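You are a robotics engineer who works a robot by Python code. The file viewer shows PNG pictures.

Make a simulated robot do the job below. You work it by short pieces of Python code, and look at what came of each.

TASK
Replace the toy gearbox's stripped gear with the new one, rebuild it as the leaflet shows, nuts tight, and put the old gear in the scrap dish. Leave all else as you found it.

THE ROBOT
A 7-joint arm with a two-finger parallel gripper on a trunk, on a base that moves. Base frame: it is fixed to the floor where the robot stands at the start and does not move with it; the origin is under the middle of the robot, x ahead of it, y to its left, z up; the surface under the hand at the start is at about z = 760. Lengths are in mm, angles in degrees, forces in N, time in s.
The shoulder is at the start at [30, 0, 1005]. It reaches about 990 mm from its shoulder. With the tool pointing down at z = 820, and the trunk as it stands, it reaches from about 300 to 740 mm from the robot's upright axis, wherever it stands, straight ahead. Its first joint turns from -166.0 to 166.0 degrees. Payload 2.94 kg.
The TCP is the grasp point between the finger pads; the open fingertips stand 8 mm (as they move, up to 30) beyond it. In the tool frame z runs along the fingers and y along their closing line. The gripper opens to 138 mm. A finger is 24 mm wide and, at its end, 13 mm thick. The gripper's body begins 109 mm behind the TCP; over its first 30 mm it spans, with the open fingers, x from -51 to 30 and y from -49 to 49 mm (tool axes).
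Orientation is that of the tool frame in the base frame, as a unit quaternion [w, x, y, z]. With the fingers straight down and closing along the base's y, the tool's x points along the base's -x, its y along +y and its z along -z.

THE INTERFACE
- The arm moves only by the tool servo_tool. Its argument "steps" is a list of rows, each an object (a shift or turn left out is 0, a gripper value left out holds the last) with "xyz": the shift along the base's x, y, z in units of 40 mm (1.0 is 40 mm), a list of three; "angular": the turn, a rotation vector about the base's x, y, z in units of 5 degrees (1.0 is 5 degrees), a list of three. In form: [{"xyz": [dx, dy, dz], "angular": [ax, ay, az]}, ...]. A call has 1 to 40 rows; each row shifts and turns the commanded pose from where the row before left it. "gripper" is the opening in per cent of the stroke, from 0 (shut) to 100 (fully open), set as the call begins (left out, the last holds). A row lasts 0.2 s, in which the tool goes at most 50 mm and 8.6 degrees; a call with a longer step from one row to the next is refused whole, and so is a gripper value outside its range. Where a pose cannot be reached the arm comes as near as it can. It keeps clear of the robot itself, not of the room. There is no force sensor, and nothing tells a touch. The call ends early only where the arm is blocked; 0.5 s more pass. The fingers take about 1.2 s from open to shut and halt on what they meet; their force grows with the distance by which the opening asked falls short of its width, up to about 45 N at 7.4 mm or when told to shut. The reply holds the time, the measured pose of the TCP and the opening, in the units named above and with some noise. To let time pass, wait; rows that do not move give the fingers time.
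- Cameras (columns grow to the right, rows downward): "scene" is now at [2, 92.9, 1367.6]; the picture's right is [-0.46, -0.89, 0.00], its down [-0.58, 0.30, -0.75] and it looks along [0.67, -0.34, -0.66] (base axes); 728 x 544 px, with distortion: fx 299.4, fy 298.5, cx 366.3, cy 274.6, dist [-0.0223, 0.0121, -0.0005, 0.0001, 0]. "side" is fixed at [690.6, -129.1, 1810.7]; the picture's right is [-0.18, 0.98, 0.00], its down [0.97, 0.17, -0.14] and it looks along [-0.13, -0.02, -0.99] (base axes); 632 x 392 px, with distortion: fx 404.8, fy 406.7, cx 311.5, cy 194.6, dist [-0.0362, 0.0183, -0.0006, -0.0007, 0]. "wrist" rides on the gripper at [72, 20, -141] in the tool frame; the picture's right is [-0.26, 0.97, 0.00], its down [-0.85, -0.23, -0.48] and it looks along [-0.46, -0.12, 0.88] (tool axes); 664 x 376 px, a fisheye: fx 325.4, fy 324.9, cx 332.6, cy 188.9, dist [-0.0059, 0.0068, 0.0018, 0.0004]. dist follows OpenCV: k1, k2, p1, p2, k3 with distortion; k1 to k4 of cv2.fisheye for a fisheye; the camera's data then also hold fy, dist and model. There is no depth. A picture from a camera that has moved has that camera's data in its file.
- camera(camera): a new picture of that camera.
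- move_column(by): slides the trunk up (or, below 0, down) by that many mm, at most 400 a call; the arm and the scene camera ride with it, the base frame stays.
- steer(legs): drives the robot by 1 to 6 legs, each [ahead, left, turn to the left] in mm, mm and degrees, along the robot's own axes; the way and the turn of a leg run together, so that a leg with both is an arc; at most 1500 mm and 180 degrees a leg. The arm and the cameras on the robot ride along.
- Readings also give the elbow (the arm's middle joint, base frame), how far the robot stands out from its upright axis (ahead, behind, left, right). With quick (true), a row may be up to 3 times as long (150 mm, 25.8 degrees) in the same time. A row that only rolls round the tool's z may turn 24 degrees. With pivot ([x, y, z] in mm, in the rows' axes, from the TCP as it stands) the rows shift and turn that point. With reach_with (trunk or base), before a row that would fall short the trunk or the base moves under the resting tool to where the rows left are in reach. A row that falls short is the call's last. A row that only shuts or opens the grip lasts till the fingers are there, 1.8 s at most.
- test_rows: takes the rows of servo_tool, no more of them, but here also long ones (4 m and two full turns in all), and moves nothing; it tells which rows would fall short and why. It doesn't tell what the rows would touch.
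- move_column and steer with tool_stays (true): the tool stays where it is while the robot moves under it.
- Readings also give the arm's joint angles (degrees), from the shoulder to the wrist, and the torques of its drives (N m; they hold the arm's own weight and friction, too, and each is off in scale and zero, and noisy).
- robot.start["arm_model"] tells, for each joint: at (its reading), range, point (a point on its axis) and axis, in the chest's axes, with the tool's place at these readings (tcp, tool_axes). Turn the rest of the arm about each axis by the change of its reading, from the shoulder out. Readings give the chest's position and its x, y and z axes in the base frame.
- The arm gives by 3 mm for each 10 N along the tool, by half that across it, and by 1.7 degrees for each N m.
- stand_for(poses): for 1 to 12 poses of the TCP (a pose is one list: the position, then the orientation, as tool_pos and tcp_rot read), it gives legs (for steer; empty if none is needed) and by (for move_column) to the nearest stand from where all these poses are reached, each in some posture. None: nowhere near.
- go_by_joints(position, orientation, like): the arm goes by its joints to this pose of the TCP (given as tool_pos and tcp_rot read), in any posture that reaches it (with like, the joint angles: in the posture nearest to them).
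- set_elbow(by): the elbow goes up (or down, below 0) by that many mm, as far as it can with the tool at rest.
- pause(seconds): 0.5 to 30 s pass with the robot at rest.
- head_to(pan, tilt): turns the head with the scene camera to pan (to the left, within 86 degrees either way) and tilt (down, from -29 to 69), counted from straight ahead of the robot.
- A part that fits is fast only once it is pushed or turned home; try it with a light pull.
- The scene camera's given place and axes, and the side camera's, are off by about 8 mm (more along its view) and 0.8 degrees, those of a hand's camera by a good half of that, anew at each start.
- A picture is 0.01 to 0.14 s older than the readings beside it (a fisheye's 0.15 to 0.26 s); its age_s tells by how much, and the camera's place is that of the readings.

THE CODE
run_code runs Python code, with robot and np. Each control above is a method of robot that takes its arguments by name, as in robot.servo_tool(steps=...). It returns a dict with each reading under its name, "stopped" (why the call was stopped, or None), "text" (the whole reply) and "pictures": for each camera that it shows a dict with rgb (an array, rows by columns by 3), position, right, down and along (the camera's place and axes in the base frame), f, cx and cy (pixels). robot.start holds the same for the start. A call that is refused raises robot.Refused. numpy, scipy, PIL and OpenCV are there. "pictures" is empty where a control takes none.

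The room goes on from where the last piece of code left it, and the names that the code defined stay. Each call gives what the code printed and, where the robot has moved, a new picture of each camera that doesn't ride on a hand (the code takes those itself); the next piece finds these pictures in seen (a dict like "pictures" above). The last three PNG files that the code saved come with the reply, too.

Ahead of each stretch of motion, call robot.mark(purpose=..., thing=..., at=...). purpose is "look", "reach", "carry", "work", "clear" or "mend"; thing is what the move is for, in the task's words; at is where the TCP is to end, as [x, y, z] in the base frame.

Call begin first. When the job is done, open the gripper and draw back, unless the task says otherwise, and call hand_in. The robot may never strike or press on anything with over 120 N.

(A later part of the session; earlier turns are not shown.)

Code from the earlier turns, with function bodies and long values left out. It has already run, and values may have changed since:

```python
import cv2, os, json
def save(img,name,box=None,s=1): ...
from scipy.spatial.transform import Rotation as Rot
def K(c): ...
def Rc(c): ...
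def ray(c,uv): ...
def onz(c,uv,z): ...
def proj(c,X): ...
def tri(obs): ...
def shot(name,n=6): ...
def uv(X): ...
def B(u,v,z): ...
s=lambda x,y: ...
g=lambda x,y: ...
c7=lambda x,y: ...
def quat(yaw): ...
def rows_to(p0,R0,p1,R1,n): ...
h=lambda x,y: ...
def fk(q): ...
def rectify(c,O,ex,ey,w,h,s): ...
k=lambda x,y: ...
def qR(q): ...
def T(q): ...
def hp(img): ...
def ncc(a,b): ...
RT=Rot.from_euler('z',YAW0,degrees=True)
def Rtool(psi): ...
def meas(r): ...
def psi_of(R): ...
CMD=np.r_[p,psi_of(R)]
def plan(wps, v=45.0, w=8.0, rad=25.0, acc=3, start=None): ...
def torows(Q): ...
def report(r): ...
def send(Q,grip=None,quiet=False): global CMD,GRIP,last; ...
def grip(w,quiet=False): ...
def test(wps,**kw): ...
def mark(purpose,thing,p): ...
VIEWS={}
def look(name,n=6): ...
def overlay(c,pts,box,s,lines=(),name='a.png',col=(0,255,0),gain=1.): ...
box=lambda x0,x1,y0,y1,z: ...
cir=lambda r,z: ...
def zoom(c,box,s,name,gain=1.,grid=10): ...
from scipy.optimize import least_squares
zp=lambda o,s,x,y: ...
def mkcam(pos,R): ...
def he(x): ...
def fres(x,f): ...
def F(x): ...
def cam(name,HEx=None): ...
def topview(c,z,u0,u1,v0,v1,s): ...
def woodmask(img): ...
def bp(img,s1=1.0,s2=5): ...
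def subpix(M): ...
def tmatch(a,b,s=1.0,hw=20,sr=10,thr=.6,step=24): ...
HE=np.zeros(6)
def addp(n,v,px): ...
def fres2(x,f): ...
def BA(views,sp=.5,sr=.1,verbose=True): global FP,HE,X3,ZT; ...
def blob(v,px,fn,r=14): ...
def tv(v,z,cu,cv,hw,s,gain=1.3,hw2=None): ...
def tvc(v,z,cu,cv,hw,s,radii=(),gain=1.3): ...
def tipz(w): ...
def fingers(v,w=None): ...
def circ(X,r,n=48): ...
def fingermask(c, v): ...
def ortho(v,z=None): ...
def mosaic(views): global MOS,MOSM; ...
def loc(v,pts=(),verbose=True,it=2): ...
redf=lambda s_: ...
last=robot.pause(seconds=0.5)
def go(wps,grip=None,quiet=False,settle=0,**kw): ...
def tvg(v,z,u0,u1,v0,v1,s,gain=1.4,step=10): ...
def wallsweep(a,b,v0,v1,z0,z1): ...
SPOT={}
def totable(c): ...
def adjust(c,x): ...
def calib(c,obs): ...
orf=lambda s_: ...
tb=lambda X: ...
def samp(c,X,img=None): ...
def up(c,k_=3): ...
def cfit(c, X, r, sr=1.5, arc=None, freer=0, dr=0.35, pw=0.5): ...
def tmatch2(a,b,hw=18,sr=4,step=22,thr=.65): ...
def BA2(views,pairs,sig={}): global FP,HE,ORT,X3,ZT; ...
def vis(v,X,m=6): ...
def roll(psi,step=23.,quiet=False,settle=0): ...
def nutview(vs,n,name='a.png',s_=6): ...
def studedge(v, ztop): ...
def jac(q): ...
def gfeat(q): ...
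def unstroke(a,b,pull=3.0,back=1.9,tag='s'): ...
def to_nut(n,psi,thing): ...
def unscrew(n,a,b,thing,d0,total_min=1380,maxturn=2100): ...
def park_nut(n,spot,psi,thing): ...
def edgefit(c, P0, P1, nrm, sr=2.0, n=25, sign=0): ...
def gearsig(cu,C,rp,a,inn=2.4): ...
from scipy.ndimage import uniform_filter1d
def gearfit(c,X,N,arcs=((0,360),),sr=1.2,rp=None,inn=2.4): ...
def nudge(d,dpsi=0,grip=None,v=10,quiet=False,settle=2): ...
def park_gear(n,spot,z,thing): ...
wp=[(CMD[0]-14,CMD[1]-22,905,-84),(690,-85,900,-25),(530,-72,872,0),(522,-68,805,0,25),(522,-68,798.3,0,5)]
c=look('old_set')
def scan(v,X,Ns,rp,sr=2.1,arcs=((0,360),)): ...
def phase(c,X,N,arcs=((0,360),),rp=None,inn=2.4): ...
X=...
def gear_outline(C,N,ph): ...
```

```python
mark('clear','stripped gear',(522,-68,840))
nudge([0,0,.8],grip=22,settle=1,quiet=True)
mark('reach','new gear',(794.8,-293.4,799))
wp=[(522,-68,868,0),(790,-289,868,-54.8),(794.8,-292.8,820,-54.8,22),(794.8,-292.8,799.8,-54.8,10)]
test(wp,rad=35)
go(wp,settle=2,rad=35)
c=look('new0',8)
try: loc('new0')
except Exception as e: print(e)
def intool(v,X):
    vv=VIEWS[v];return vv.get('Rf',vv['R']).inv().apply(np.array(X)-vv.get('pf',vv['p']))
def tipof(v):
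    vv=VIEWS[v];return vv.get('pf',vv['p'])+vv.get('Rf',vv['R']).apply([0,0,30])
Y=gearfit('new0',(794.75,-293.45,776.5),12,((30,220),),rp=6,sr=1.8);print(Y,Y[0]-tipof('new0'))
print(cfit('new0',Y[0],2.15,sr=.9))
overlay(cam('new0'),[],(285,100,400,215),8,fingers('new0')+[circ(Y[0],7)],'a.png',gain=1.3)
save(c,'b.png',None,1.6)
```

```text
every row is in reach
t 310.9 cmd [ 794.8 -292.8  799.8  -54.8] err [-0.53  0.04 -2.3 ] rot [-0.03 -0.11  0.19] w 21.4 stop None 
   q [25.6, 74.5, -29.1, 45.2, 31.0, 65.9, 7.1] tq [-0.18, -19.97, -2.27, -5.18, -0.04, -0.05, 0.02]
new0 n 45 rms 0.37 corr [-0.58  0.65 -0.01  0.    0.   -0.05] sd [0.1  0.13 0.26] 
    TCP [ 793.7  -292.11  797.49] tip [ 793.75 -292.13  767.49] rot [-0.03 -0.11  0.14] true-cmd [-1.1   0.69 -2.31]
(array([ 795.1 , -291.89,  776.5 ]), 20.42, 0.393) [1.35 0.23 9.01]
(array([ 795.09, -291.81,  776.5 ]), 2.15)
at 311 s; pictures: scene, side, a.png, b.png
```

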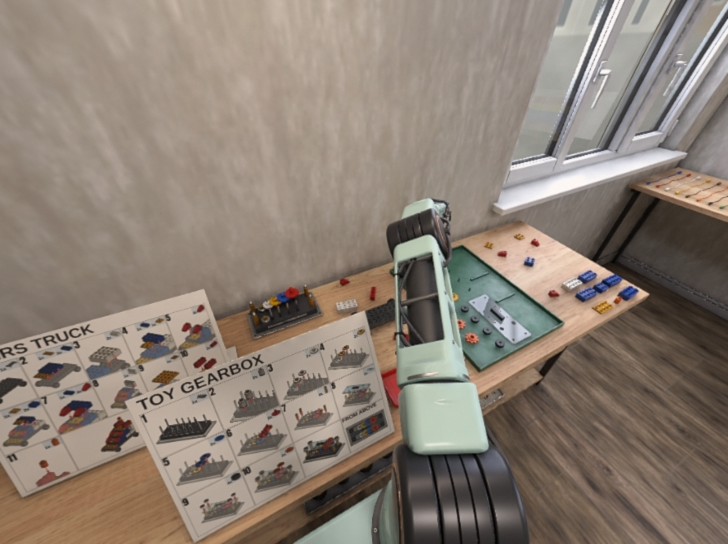

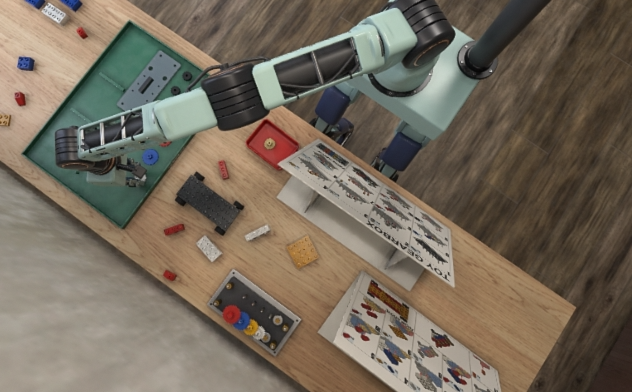

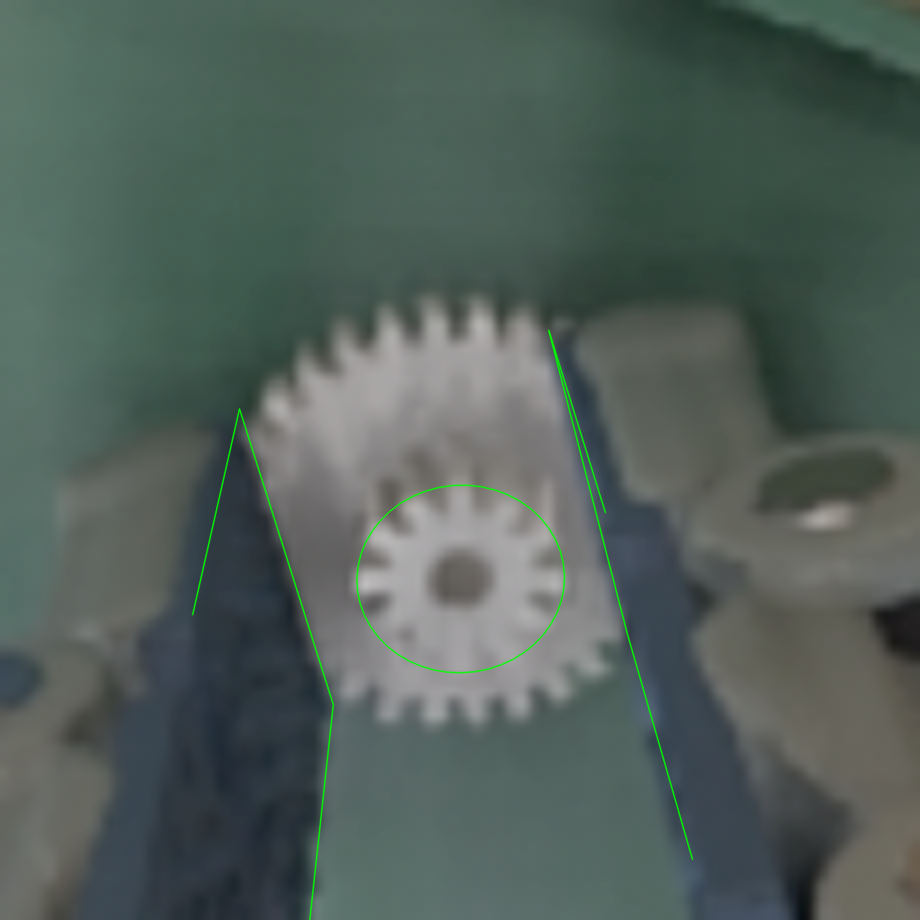

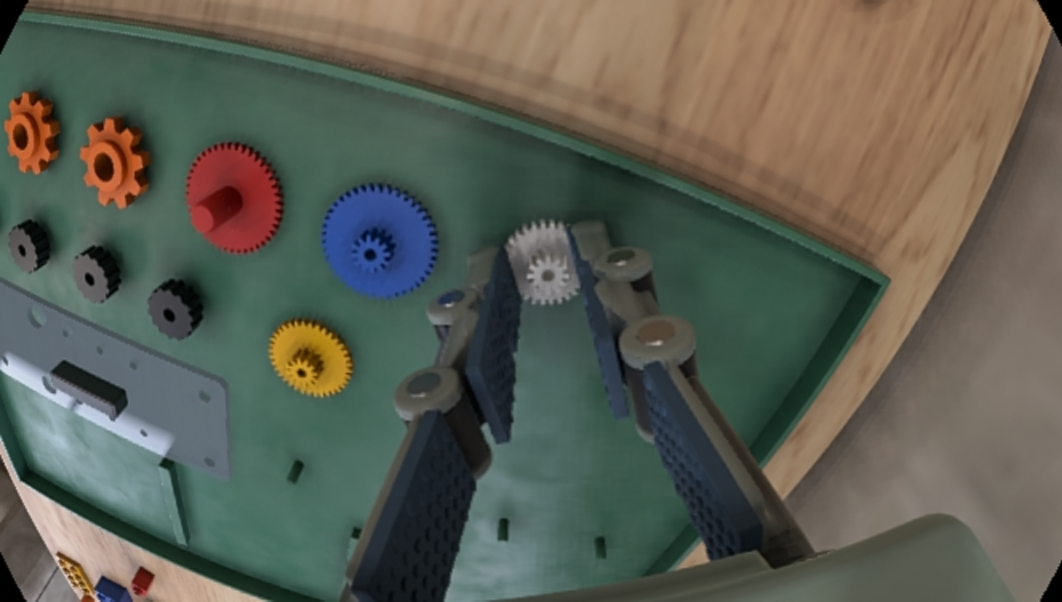

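```python
for v in ('blue_set','r1','red_set'):
    try: loc(v)
    except Exception as e: print(v,e)
for nm,X,vs in (('new',(795.1,-291.9,776.5),('new0','blue_set','r1','red_set')),):
    ob=[];ob2=[]
    for v in vs:
        Y,_=cfit(v,np.array(X),2.15,sr=2.1);W=gearfit(v,(X[0],X[1],767.5),30,((0,360),) if v!='new0' else ((90,160),(280,330)),sr=2.1);print(nm,v,Y,W);ob.append((cam(v),proj(cam(v),Y)));ob2.append((cam(v),proj(cam(v),W[0])))
    print(tri(ob),tri(ob2))
```

```text
blue_set n 3 rms 0.53 corr [ 0.04  1.16  0.06  0.01  0.   -0.03] sd [0.31 0.23 0.62] 
    TCP [ 735.7  -305.42  799.16] tip [ 735.67 -305.46  769.16] rot [-0.09  0.06  0.03] true-cmd [ 0.7  -0.42  0.86]
r1 n 0 rms 0.00 corr [ 0.  0. -0.  0. -0.  0.] sd [0.8 0.8 0.8] 
    TCP [ 674.62 -305.85  832.1 ] tip [ 674.48 -305.97  802.1 ] rot [-0.23  0.28  0.09] true-cmd [-0.38 -0.85  0.1 ]
red_set n 0 rms 0.00 corr [0. 0. 0. 0. 0. 0.] sd [0.8 0.8 0.8] 
    TCP [ 675.38 -305.82  806.3 ] tip [ 675.2  -305.99  776.3 ] rot [-0.33  0.34  0.09] true-cmd [ 0.38 -0.82  2.  ]
new new0 [ 795.09 -291.81  776.5 ] (array([ 795.1 , -291.86,  767.5 ]), 8.59, 0.417)
new blue_set [ 794.94 -292.37  776.5 ] (array([ 794.82, -292.32,  767.5 ]), 8.32, 0.429)
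new r1 [ 792.45 -293.12  776.5 ] (array([ 792.52, -293.16,  767.5 ]), 8.54, 0.367)
new red_set [ 795.24 -293.04  776.5 ] (array([ 795.31, -292.97,  767.5 ]), 8.54, 0.438)
(array([ 795.79, -293.84,  773.13]), [array([-0.3,  0.9]), array([-0.3,  0.4]), array([ 1.9, -0.8]), array([-2.1, -0.3])]) (array([ 795.68, -293.72,  764.25]), [array([-0.4,  0.8]), array([-0.1,  0.4]), array([ 1.8, -0.9]), array([-2. , -0.2])])
at 311 s; pictures: none, as the robot has not moved
```

```python
nudge([1.3,.25,1.1],grip=0,settle=3)
look('new_g',8);loc('new_g')
zoom(VIEWS['new_g'],(295,120,385,205),8,'a.png',1.3)
for v in ('blue_up','yellow_up','old_up','new_g'):
    px,rr=blob(v,(339,170),lambda s_:s_.sum(2)<(s_.sum(2)[16:-16,16:-16].min()*.5+.5*np.median(s_.sum(2)[8:-8,12:-12])),6); print(v,px,rr)
```

```text
t 311.8 cmd [ 796.1  -292.55  800.9   -54.8 ] err [ 0.11 -1.28 -2.6 ] rot [-0.03 -0.11  0.19] w 10.7 stop None 
   q [25.7, 74.8, -29.1, 44.2, 30.9, 66.4, 7.4] tq [0.11, -20.04, -2.19, -5.37, -0.03, 0.0, 0.02]
new_g n 45 rms 0.45 corr [-0.25  1.95  0.32 -0.02 -0.01 -0.04] sd [0.1  0.13 0.25] 
    TCP [ 795.97 -291.88  798.62] tip [ 796.03 -291.9   768.62] rot [-0.05 -0.13  0.14] true-cmd [-0.13  0.67 -2.28]
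blue_up [339.5  170.03] 2.566132453796407
yellow_up [339.94 170.39] 2.19418254220788
old_up [339.65 171.44] 2.3517300594335575
new_g [340.08 171.77] 2.4225685803530186
at 312 s; pictures: scene, side, a.png
```

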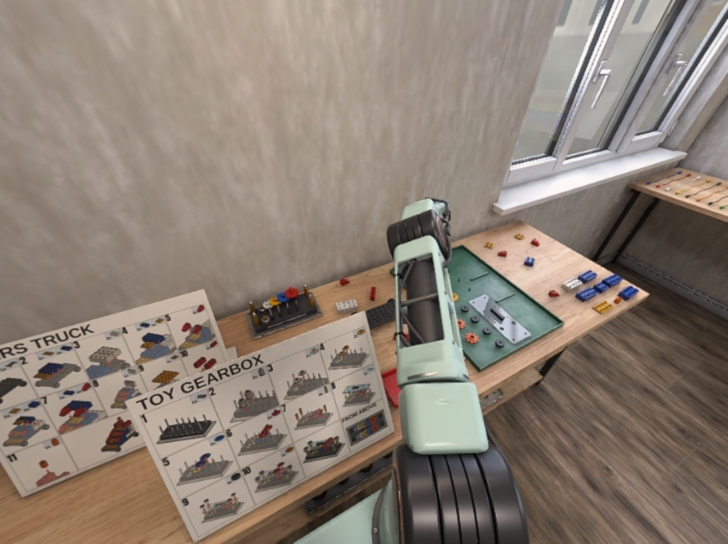

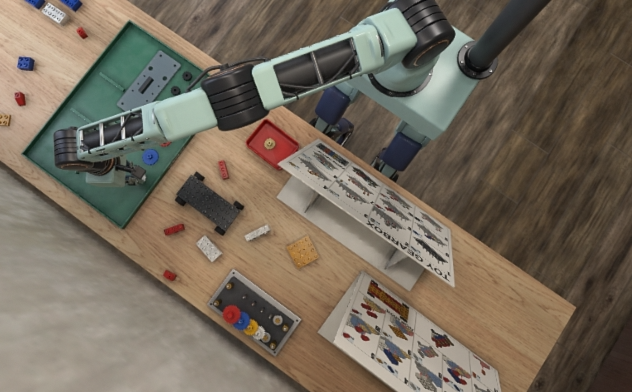

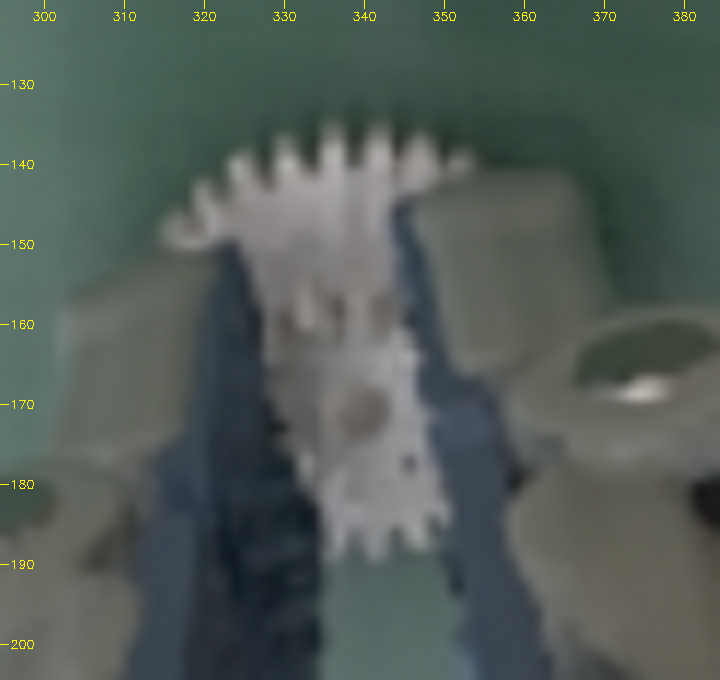

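```python
def bright(v,X,r=3.,s_=6):
    img=topview(cam(v),X[2],X[0]-r,X[0]+r,X[1]-r,X[1]+r,s_).astype(float).min(2)
    img=cv2.GaussianBlur(img,(0,0),1.5);y,x=np.unravel_index(img.argmax(),img.shape);lo=np.percentile(img,60);th=lo+.6*(img.max()-lo)
    n,lab=cv2.connectedComponents((img>th).astype(np.uint8));m=lab==lab[y,x];w=(img-th)*m;ys,xs=np.mgrid[:img.shape[0],:img.shape[1]]
    return np.array([X[0]+r-(ys*w).sum()/w.sum()/s_,X[1]+r-(xs*w).sum()/w.sum()/s_,X[2]]),img.max()-lo,np.sqrt(m.sum()/np.pi)/s_
GV=['NL_e','c0','g0','g1','red_g','red_up','b0','b1','blue_g','blue_up','y1','yellow_g','yellow_up','o1','old_g','old_up']
GB0={'pW':(870,194.4,835),'pY':(869.8,170.6,835),'pB':(869.7,143.7,835),'pR':(869.5,117,833),'fW':(919.8,194.2,835),'fY':(919.6,170.3,835),'fB':(919.4,143.5,835),'sNR':(869.2,72.3,841.5),'sFR':(919,72,841.5),'sNL':(870.2,239.3,841.5),'sFL':(920,239,841.5)}
GB={}
for n,X in GB0.items():
    ob=[];tx=''
    for v in GV:
        if not vis(v,X,5) and not (n[0]=='p' and v in('b1','y1','o1','b0')): continue
        if n=='pR' and v in GV[:6]: continue
        Y,ct,rr=bright(v,np.array(X,float))
        if ct>35 and rr<(1.3 if n[0]!='s' else 2.2) and np.linalg.norm(Y-X)<2.2: ob.append((cam(v),proj(cam(v),Y)));tx+=' %s(%.1f,%.1f)'%(v,Y[0],Y[1])
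    if len(ob)>1:
        for it in range(3):
            P_,res=tri(ob);e=np.linalg.norm(res,axis=1)
            if e.max()>.9 and len(ob)>3: ob.pop(int(e.argmax()))
        GB[n]=tri(ob)[0];print(n,GB[n],len(ob),np.round(np.linalg.norm(tri(ob)[1],axis=1),1),'\n     ',tx)
    else: print(n,'-',tx)
```

```text
pW [870.09 194.28 835.03] 9 [0.1 0.1 0.2 0.2 0.3 0.2 0.1 0.3 0.1] 
       g0(870.1,194.3) g1(870.1,194.2) red_g(870.1,194.2) red_up(870.1,194.4) b1(870.2,194.2) blue_g(870.0,194.4) blue_up(870.1,194.3) y1(869.9,194.2) o1(870.0,194.3)
pY [869.88 170.48 835.44] 8 [0.5 0.2 0.1 0.2 0.1 0.3 0.1 0.5] 
       NL_e(869.4,170.2) g0(870.0,170.4) g1(869.9,170.4) red_g(869.9,170.3) red_up(869.8,170.5) b1(869.9,170.2) y1(869.9,170.2) o1(869.8,170.5)
pB [869.7  143.75 835.42] 5 [0.3 0.1 0.2 0.1 0.4] 
       NL_e(869.3,143.5) b0(869.7,143.5) b1(869.7,143.4) y1(869.6,143.5) o1(869.8,143.7)
pR [869.5  116.35 832.52] 4 [0.1 0.1 0.2 0.2] 
       b0(869.6,116.6) b1(869.6,116.7) y1(869.5,116.6) o1(869.4,117.0)
fW [919.68 194.31 835.72] 7 [0.5 0.6 0.4 0.1 0.3 0.4 0.3] 
       NL_e(919.3,194.1) b1(920.0,193.9) blue_g(920.0,194.1) yellow_g(919.9,194.0) yellow_up(920.0,194.2) o1(919.7,194.1) old_g(919.9,194.1)
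fY [919.64 170.29 835.51] 13 [0.6 0.3 0.1 0.2 0.1 0.2 0.1 0.1 0.3 0.1 0.1 0.4 0.2] 
       NL_e(919.2,170.1) g0(919.8,170.1) g1(919.8,170.2) red_g(919.8,170.1) red_up(919.8,170.2) b1(919.9,170.1) blue_g(919.8,170.2) blue_up(919.8,170.2) y1(919.8,169.9) yellow_g(919.8,170.1) yellow_up(919.8,170.1) old_g(919.6,170.2) old_up(919.7,170.2)
fB [919.56 143.51 835.61] 11 [0.7 0.5 0.1 0.  0.6 0.  0.2 0.1 0.2 0.5 0.2] 
       NL_e(919.1,143.1) g0(920.0,143.3) g1(919.6,143.3) red_g(919.7,143.3) red_up(920.0,143.1) b0(919.7,143.3) b1(919.7,143.3) blue_g(919.7,143.3) blue_up(919.8,143.2) yellow_g(919.5,143.4) yellow_up(919.6,143.2)
sNR [869.42  72.52 841.17] 6 [0.3 0.4 0.1 0.1 0.1 0.1] 
       NL_e(869.3,72.9) g0(869.5,72.5) g1(869.5,72.7) b0(869.5,72.9) b1(869.4,72.9) y1(869.5,73.0)
sFR -  NL_e(918.8,72.5)
sNL [870.19 238.92 839.53] 6 [0.1 0.3 0.3 0.  0.1 0.2] 
       y1(870.4,239.0) yellow_g(870.3,238.9) yellow_up(870.3,239.1) o1(870.3,239.3) old_g(870.4,239.4) old_up(870.1,239.2)
sFL -
at 312 s; pictures: none, as the robot has not moved
```

```python
PIN={'W':np.array([870.05,194.3]),'Y':np.array([869.88,170.47]),'B':np.array([869.68,143.65]),'R':np.array([869.5,116.75])}
def checkgb(v,names=None):
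    out=[]
    for n,X in GB.items():
        if (names is None or n in names) and vis(v,X,5):
            Y,ct,rr=bright(v,X)
            if ct>35 and rr<(1.3 if n[0]!='s' else 2.2) and np.linalg.norm(Y-X)<2: out.append((n,np.round((Y-X)[:2],2).tolist()))
    print('   gearbox marks',out)
def held(v,h=7.8,r=2.1):
    t=tipof(v); Y,_=cfit(v,t+[0,0,h],r,sr=.9); return Y
OFF=np.array([.2,-2.2,-.6])
mark('carry','new gear',(870,194.3,839))
t=np.r_[PIN['W'],876]-OFF
go([(CMD[0],CMD[1],868,-56),(t[0]-3,t[1]-10,905,-85.75),(*t,-85.75,18)],settle=2,rad=30)
look('i0',8);tip=loc('i0');checkgb('i0')
H=held('i0');print('hole',H,'hole-tip',H-tip,'pin-hole',PIN['W']-H[:2])
overlay(cam('i0'),[],(285,60,400,215),7,[circ(H,2.1)]+[circ([*PIN['W'],z],r_) for z,r_ in((835.4,1),(803,4.5),(790,4.5))],'a.png',gain=1.5)
```

```text
t 315.7 cmd [869.85 196.5  876.6  -85.75] err [-0.78 -0.12 -2.1 ] rot [ 0.1  -0.06  0.38] w 10.7 stop None 
   q [-26.8, 60.2, -37.2, 66.1, 35.8, 64.5, 74.6] tq [0.11, -18.03, -3.5, -4.91, 0.02, -0.06, 0.01]
i0 n 100 rms 0.60 corr [ 0.52 -2.64  1.19  0.12 -0.04 -0.04] sd [0.05 0.15 0.19] 
    TCP [869.59 193.74 875.69] tip [869.64 193.86 845.69] rot [ 0.22 -0.1   0.35] true-cmd [-0.26 -2.76 -0.91]
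   gearbox marks [('fW', [-0.06, -0.06]), ('fY', [-0.14, -0.09]), ('sNL', [0.14, -0.07])]
hole [869.78 193.76 853.49] hole-tip [ 0.14 -0.1   7.8 ] pin-hole [0.27 0.54]
at 316 s; pictures: scene, side, a.png
```

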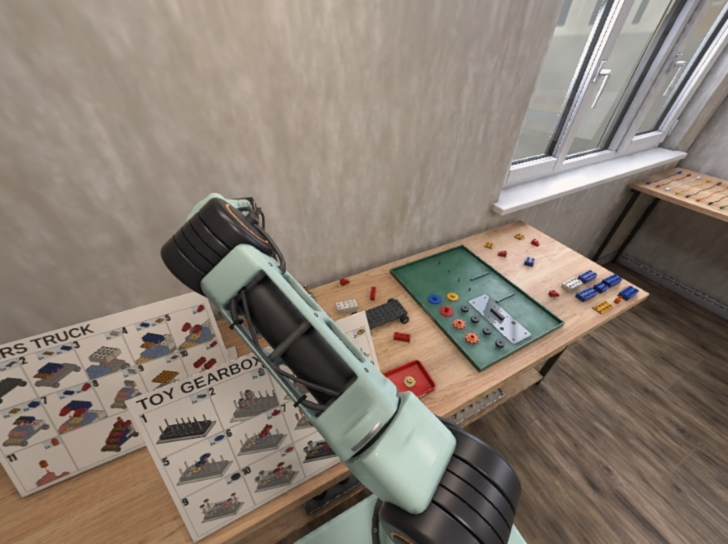

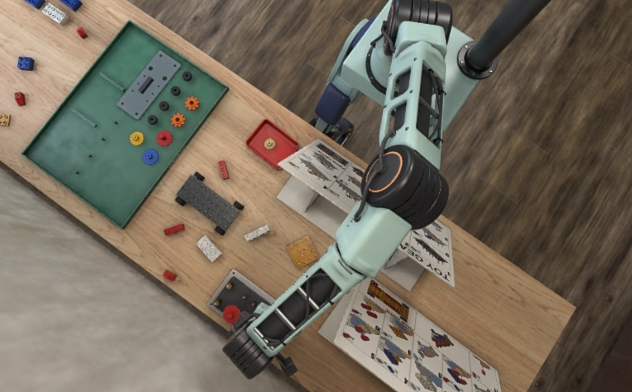

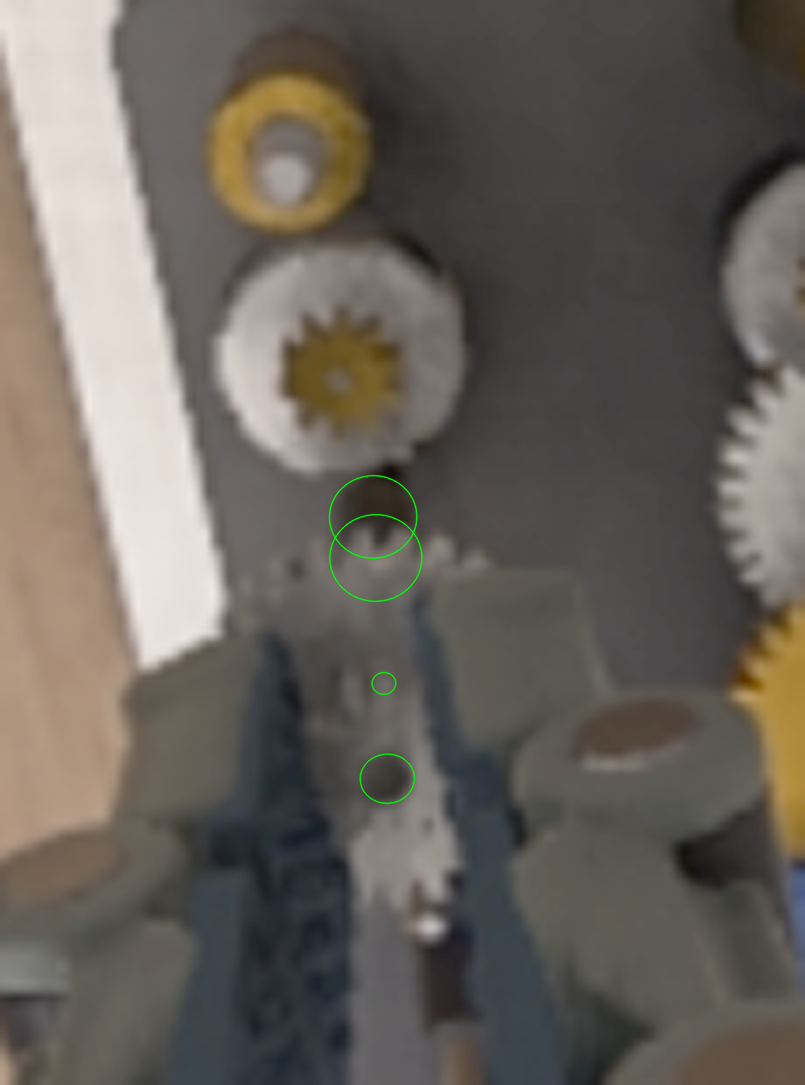

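```python
mark('work','new gear',(870,194.3,839))
d=PIN['W']-H[:2]
go([(CMD[0]+d[0],CMD[1]+d[1],CMD[2]-2.5,CMD[3]-.2,5),(CMD[0]+d[0],CMD[1]+d[1],CMD[2]-12,CMD[3]-.2,4)],settle=2)
look('i1',8);tip=loc('i1');checkgb('i1')
zoom(VIEWS['i1'],(295,110,385,205),8,'a.png',1.5)
```

```text
t 317.0 cmd [870.12 197.04 864.6  -85.95] err [-0.05 -1.62 -1.3 ] rot [0.16 0.04 0.17] w 10.7 stop None 
   q [-26.6, 61.4, -36.8, 65.8, 36.1, 63.7, 75.0] tq [-0.92, -18.04, -3.24, -5.2, 0.23, -0.12, 0.04]
i1 n 98 rms 0.46 corr [ 0.16 -1.52  0.35  0.09 -0.06 -0.1 ] sd [0.04 0.14 0.19] 
    TCP [870.23 193.9  863.65] tip [870.24 194.03 833.65] rot [ 0.25 -0.02  0.07] true-cmd [ 0.11 -3.14 -0.95]
   gearbox marks [('fW', [-0.07, 0.09]), ('fY', [-0.17, 0.28]), ('sNL', [-0.25, -0.03])]
at 317 s; pictures: scene, side, a.png
```

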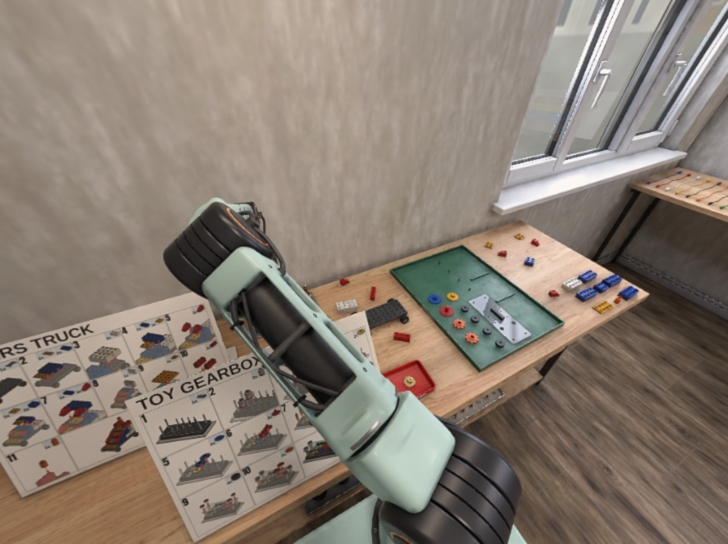

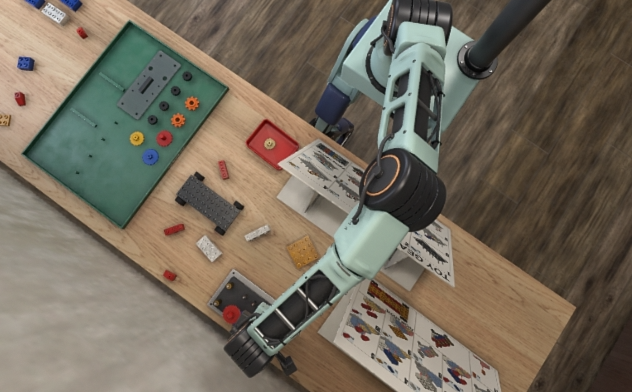

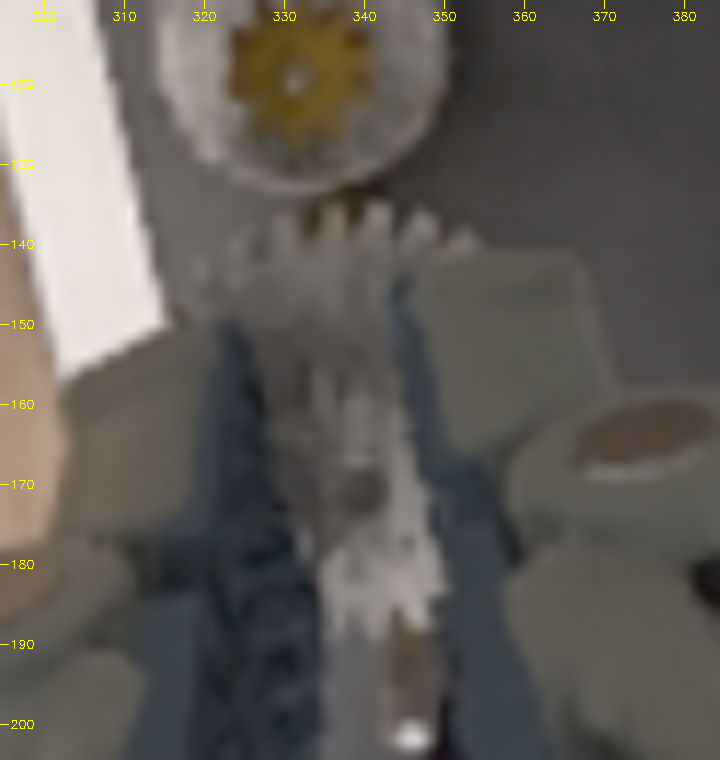

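```python
go([(CMD[0]-.1,CMD[1]+.25,CMD[2]-17,CMD[3],8),(CMD[0]-.1,CMD[1]+.25,CMD[2]-25.7,CMD[3],3.5)],settle=2)
look('i2',8);tip=loc('i2');checkgb('i2')
save(np.hstack([zoom(VIEWS[v],(295,105,385,205),8,None,1.6) for v in('old_g','i2')]),'a.png')
```

```text
t 318.5 cmd [870.02 197.29 838.9  -85.95] err [-0.14 -2.41  0.  ] rot [0.   0.   0.01] w 10.7 stop None 
   q [-26.8, 64.0, -37.4, 65.8, 38.3, 62.0, 74.1] tq [-1.27, -18.29, -2.75, -5.53, 0.57, -0.33, 0.08]
i2 n 98 rms 0.50 corr [ 0.39 -0.89 -0.25  0.14 -0.03 -0.02] sd [0.03 0.12 0.18] 
    TCP [870.27 193.99 838.65] tip [870.29 194.06 808.65] rot [ 0.14 -0.03 -0.01] true-cmd [ 0.25 -3.3  -0.25]
   gearbox marks [('fW', [-0.08, 0.01]), ('fY', [-0.24, 0.1]), ('sNL', [-0.56, -0.02])]
at 319 s; pictures: scene, side, a.png
```

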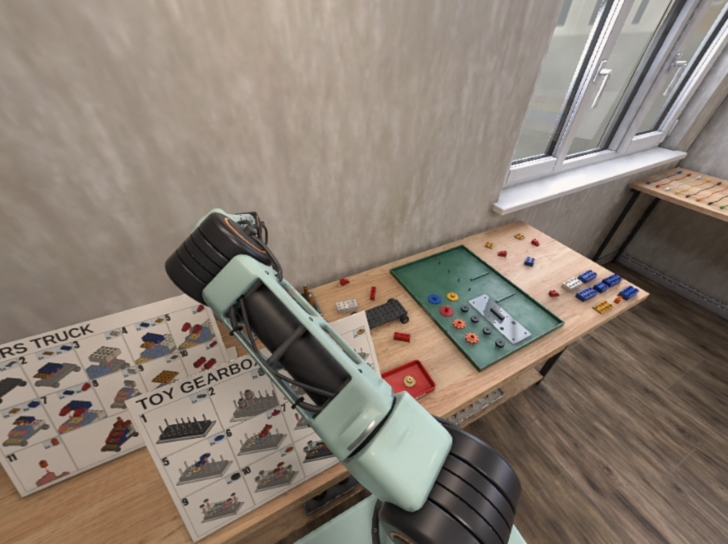

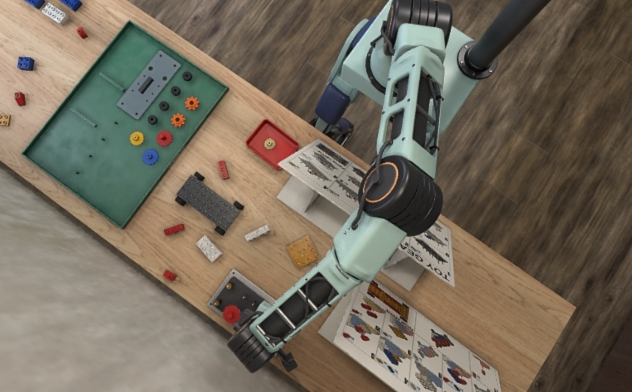

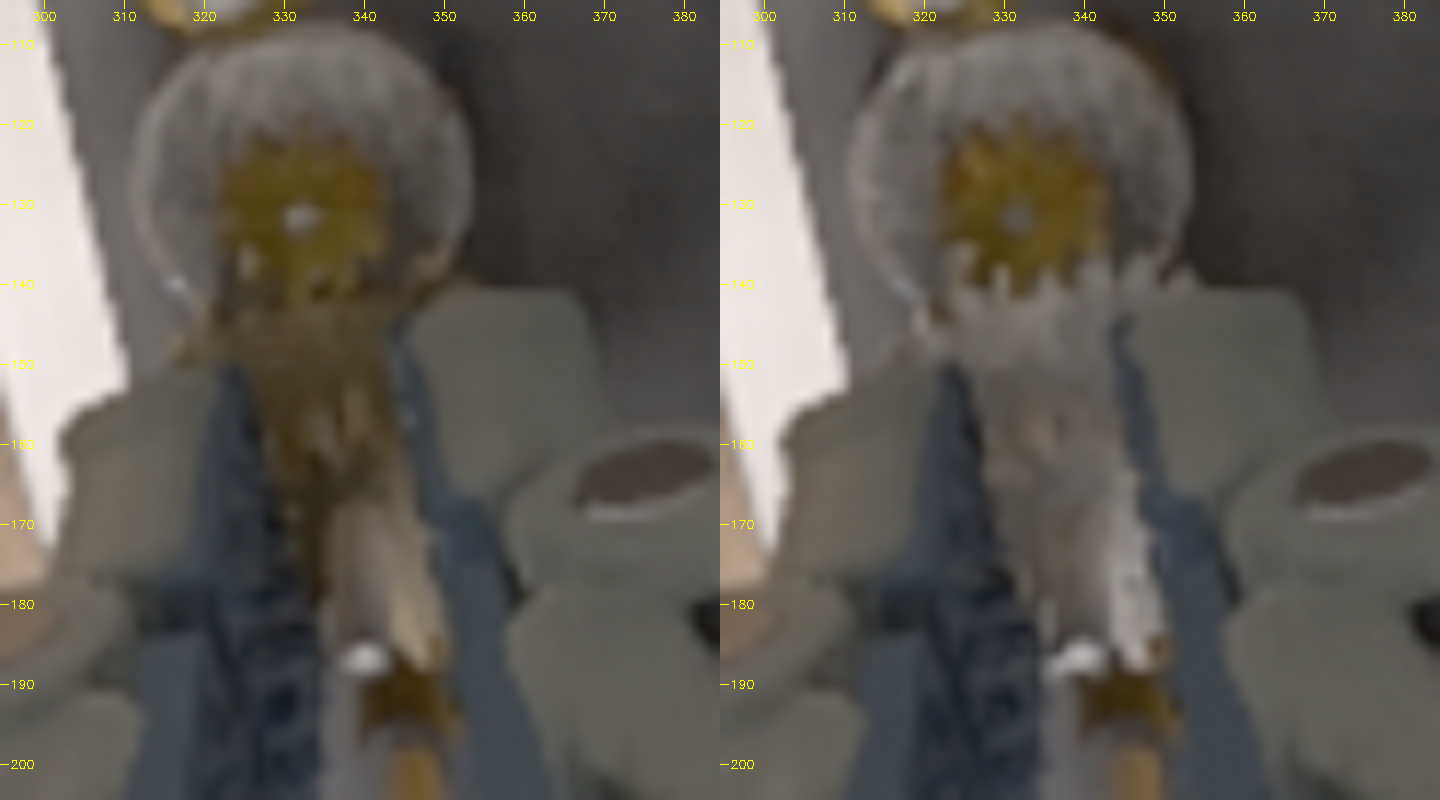

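```python
nudge([0,-.4,-1.3],v=4)
look('i3',8);tip=loc('i3')
```

```text
t 319.2 cmd [870.02 196.89 837.6  -85.95] err [-1.23 -2.52 -1.  ] rot [0.   0.   0.01] w 10.7 stop None 
   q [-26.8, 64.1, -37.4, 65.7, 38.4, 61.9, 74.1] tq [-1.24, -18.22, -2.76, -5.46, 0.57, -0.36, 0.06]
i3 n 98 rms 0.53 corr [ 1.48 -0.33  0.46  0.13 -0.03 -0.  ] sd [0.03 0.12 0.17] 
    TCP [870.28 194.04 837.06] tip [870.29 194.11 807.06] rot [ 0.13 -0.03  0.01] true-cmd [ 0.26 -2.85 -0.54]
at 319 s; pictures: scene, side
```

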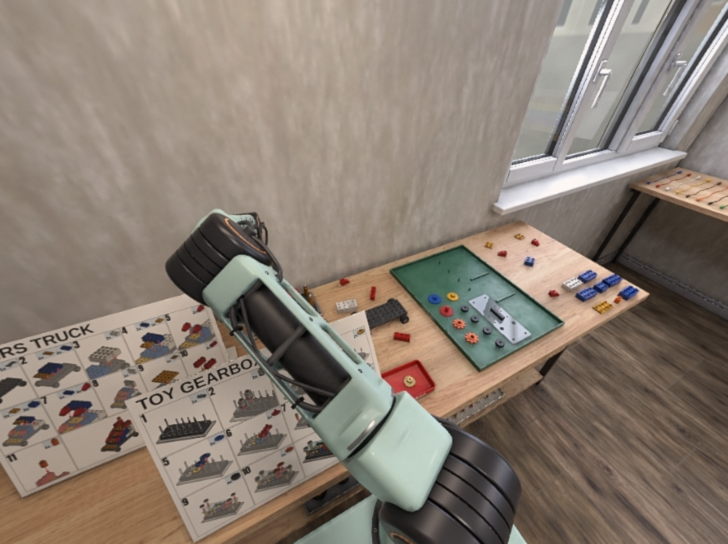

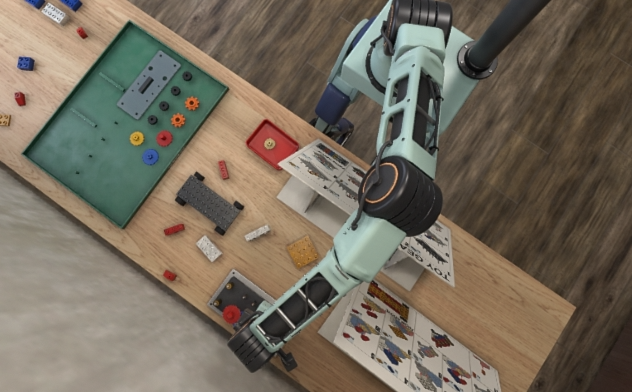

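```python
nudge([0,-.2,-1.3],v=4)
look('i4',8);tip=loc('i4')
save(np.hstack([zoom(VIEWS[v],(305,115,375,200),7,None,1.6) for v in('i2','i3','i4')]),'a.png')
```

```text
t 319.9 cmd [870.02 196.69 836.3  -85.95] err [-1.32 -2.36  0.3 ] rot [ 0.26 -0.02  0.1 ] w 10.7 stop None 
   q [-26.8, 64.0, -37.3, 65.9, 38.4, 61.7, 73.9] tq [-0.31, -17.07, -3.01, -4.73, 0.18, -0.08, 0.02]
i4 n 99 rms 0.50 corr [ 1.47 -0.44  0.21 -0.01 -0.08 -0.06] sd [0.03 0.12 0.17] 
    TCP [870.18 193.89 836.81] tip [870.23 194.02 806.81] rot [ 0.24 -0.1   0.05] true-cmd [ 0.16 -2.8   0.51]
at 320 s; pictures: scene, side, a.png
```

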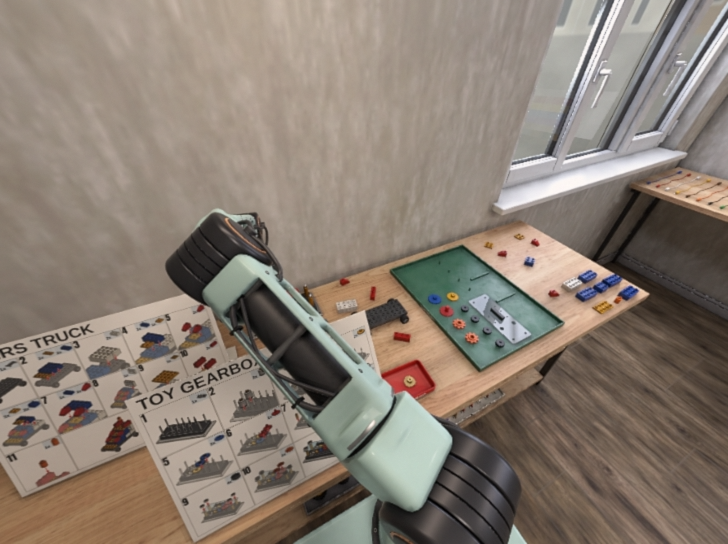

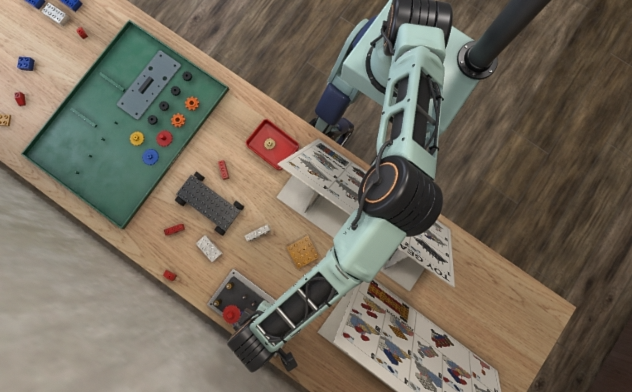

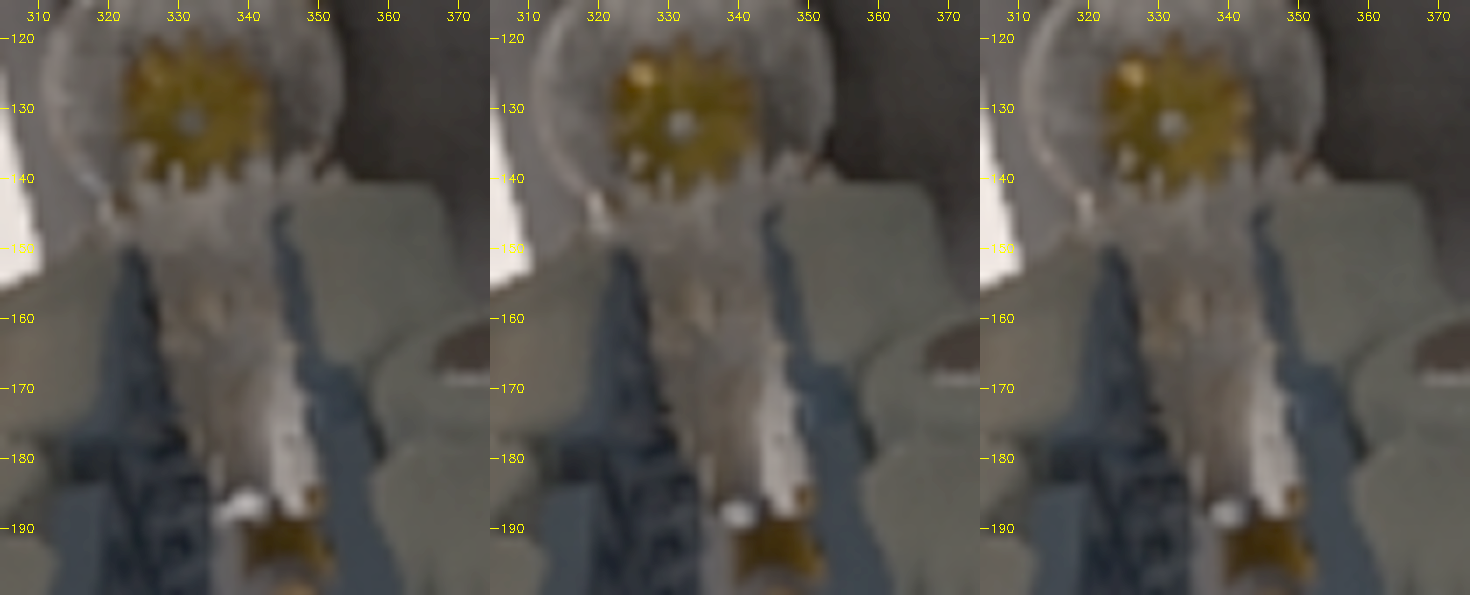

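```python
def fetch(n,thing,dz=.7,w=22,zs=868):
    S=SPOT[n]['cmd']; p0=CMD.copy()
    mark('reach',thing,S[:3])
    wp=[(p0[0],p0[1],p0[2]+30,p0[3],20),(p0[0]-3,p0[1]-6,905,p0[3]+np.sign(S[3]-p0[3])*min(4,abs(S[3]-p0[3]))),(S[0]+3,S[1]+8,zs,S[3]),(S[0],S[1],S[2]+20,S[3],22),(S[0],S[1],S[2]+dz,S[3],10)]
    go(wp,settle=2,rad=30,w=8.4)
    look(n+'_f',8)
def traymatch(v,ref,exclude=None):
    # pose of view v relative to view ref, both in the tray, by optical flow on the still things around (taken as lying near z 768)
    a,b=VIEWS[ref],VIEWS[v];ca=cam(ref)
    ga,gb=[cv2.cvtColor(x['rgb'],cv2.COLOR_RGB2GRAY) for x in (a,b)]
    m=255*(1-cv2.dilate(np.maximum(fingermask(ca,ref),fingermask(ca,v)),np.ones((15,15))))
    m[:8]=0;m[:,:25]=0;m[:,-25:]=0;m[300:]=0
    cv2.circle(m,(339,160),48,0,-1)
    p0=cv2.goodFeaturesToTrack(ga,300,.02,6,mask=m.astype(np.uint8))
    ga2,gb2=[np.clip(128+bp(x['rgb'],.8,6)*220,0,255).astype(np.uint8) for x in (a,b)]
    p1,st,er=cv2.calcOpticalFlowPyrLK(ga2,gb2,p0,None,winSize=(15,15),maxLevel=2);pb,st2,_=cv2.calcOpticalFlowPyrLK(gb2,ga2,p1,None,winSize=(15,15),maxLevel=2)
    p0,p1,pb=[x.reshape(-1,2) for x in(p0,p1,pb)];X=onz(ca,p0,769)
    ok=(st.ravel()>0)&(np.linalg.norm(pb-p0,axis=1)<.2)&(np.linalg.norm(p1-p0,axis=1)<8)&(X[:,0]>430)&(X[:,0]<960)&(ray(ca,p0)[:,2]<-.4)
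    X=X[ok];p1=p1[ok];t,Rh=he(HE);pa,Ra=a.get('pf',a['p']),a.get('Rf',a['R']);R0=b['R']*a['R'].inv()*Ra
    def F(d):
        Rt=Rot.from_rotvec(d[3:],degrees=True)*R0;c=mkcam(pa+d[:3]+Rt.apply(t),Rt*Rh);e=((proj(c,X)-p1)/.25).ravel()
        return np.r_[np.sign(e)*np.sqrt(2*np.log1p(e*e/2)),d[3:]/.1]
    so=least_squares(F,np.r_[b['cmd'][:3]-a['cmd'][:3],0,0,0]);so=least_squares(F,so.x);x=so.x
    b['pf']=pa+x[:3];b['Rf']=Rot.from_rotvec(x[3:],degrees=True)*R0
    e=np.linalg.norm(proj(cam(v),X)-p1,axis=1)
    print(v,'vs',ref,'n',len(X),'inl',(e<.5).sum(),'tip shift',tipof(v)-tipof(ref),'sd',np.sqrt(np.diag(np.linalg.inv(so.jac.T@so.jac)))[:3]);return tipof(v)-tipof(ref)
mark('clear','new gear',(870,194.3,880))
nudge([0,0,.9],grip=22,settle=1,quiet=True)
fetch('yellow','yellow gear')
d=traymatch('yellow_f','yellow_set')
t0=tipof('yellow_set');H0=held('yellow_set');H=cfit('yellow_f',H0,2.1,sr=1.2)[0];print('hole then',H0-t0,'moved',H-H0,'now',H-tipof('yellow_f'))
save(np.hstack([zoom(VIEWS[v],(285,110,395,210),6,None,1.4) for v in('yellow_set','yellow_f')]),'a.png')
```

```text
t 325.6 cmd [ 718.  -366.   799.1  -86. ] err [ 0.63 -0.58 -1.7 ] rot [ 0.26 -0.02  0.15] w 21.8 stop None 
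   q [30.5, 74.3, -37.0, 50.4, 39.7, 65.4, 24.9] tq [-0.27, -19.49, -3.12, -4.65, -0.02, -0.05, 0.02]
yellow_f vs yellow_set n 150 inl 136 tip shift [ 0.05  0.62 -2.42] sd [0.02 0.03 0.06]
hole then [0.1  0.45 7.8 ] moved [-0.13 -0.02  0.  ] now [-0.07 -0.2  10.22]
at 326 s; pictures: scene, side, a.png
```

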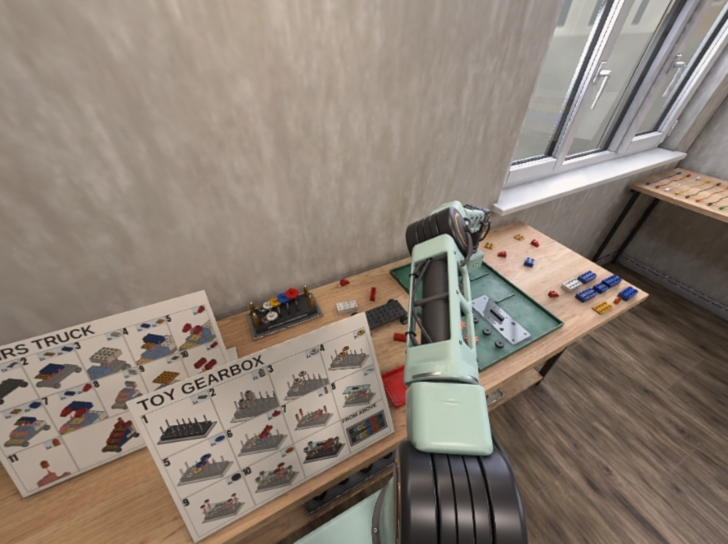

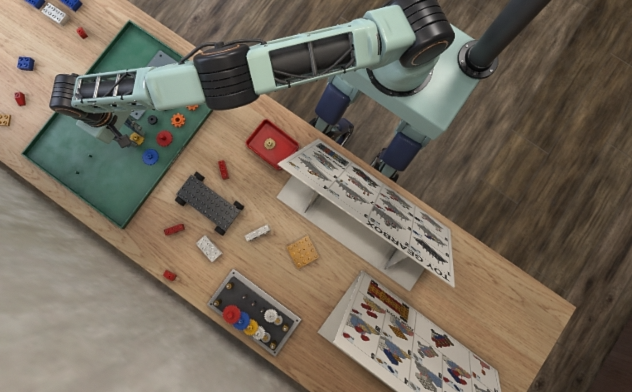

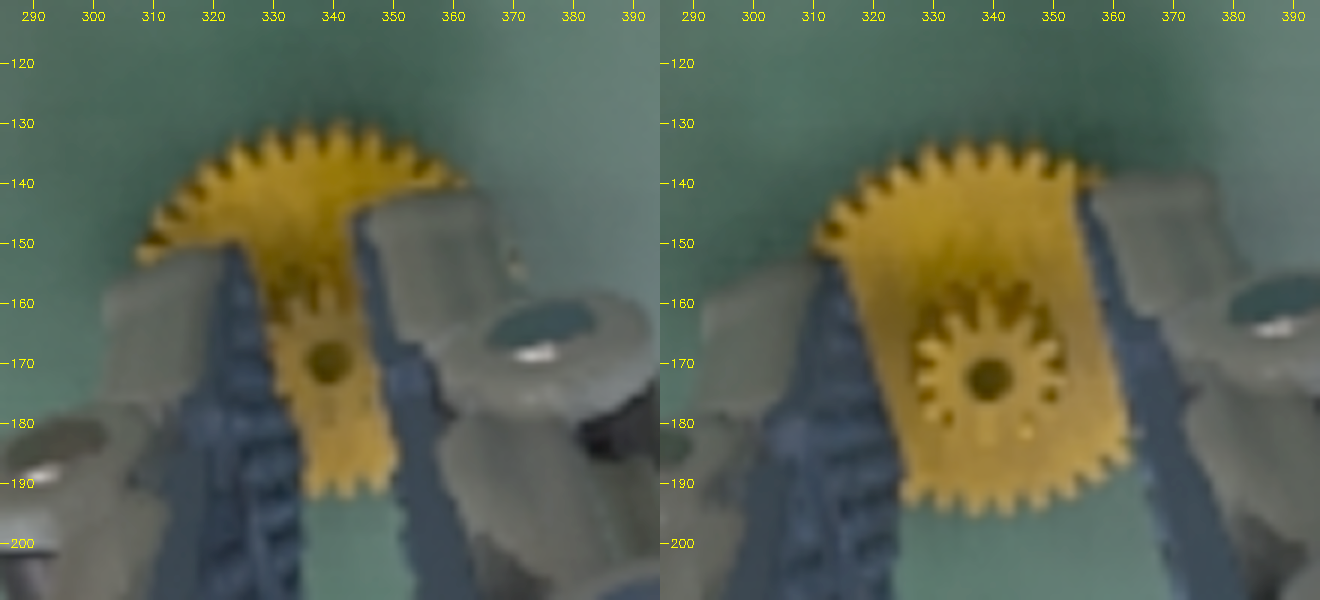

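```python
def regrip(n,d,extra=(0,0,0)):
    nudge(-d+np.array(extra),grip=0,settle=3,quiet=True)
    look(n+'_g2',8); return traymatch(n+'_g2',n+'_set')
def hover(tag,xy,z,psi,thing,zend):
    mark('carry',thing,(*xy,zend))
    t=np.r_[xy,z]-OFF;p0=CMD.copy()
    go([(p0[0],p0[1],868,p0[3]+np.sign(psi-p0[3])*min(4,abs(psi-p0[3]))),(t[0]-3,t[1]-10,905,psi),(*t,psi,18)],settle=2,rad=30,w=8.4)
    look(tag,8);tip=loc(tag);checkgb(tag);return tip
d2=regrip('yellow',d,(-.1,0,0))
OFF=np.array([.1,-2.5,-.6])
tip=hover('j0',(869.8,170.4),877,-86.05,'yellow gear',844)
H=held('j0',7.8-d2[2]);H0=held('yellow_up');print('hole-tip',H-tip,'before',H0-tipof('yellow_up'),'pin-hole',PIN['Y']-H[:2],'orig tip',tipof('yellow_g'))
overlay(cam('j0'),[],(285,60,400,215),7,[circ(H,2.1)],'a.png',gain=1.5)
print(gearfit('j0',(870.05,194.3,816),12,((-50,230),),rp=6),gearfit('j0',(870.05,194.3,807),30,((-40,60),(120,220))))
```

```text
yellow_g2 vs yellow_set n 158 inl 145 tip shift [-0.76 -0.49 -0.01] sd [0.02 0.03 0.06]
t 330.6 cmd [869.7  172.9  877.6  -86.05] err [-0.35  0.84 -0.3 ] rot [ 0.26 -0.02  0.2 ] w 11.0 stop None 
   q [-25.1, 59.9, -37.5, 66.7, 35.9, 64.3, 72.9] tq [-0.01, -17.96, -3.56, -4.97, 0.02, -0.06, 0.01]
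j0 n 102 rms 0.57 corr [ 1.16 -2.08  0.89 -0.06 -0.12 -0.04] sd [0.04 0.12 0.19] 
    TCP [870.51 171.66 878.19] tip [870.58 171.76 848.19] rot [ 0.19 -0.14  0.17] true-cmd [ 0.81 -1.24  0.59]
   gearbox marks [('fY', [-0.16, 0.02]), ('sNL', [0.06, -0.09])]
hole-tip [ 0.08 -0.35  7.81] before [0.18 0.43 7.8 ] pin-hole [-0.78 -0.94] orig tip [869.61 170.4  814.5 ]
(array([870.86, 194.51, 816.  ]), 24.95, 0.219) (array([870.28, 194.62, 807.  ]), 1.45, 0.374)
at 331 s; pictures: scene, side, a.png
```

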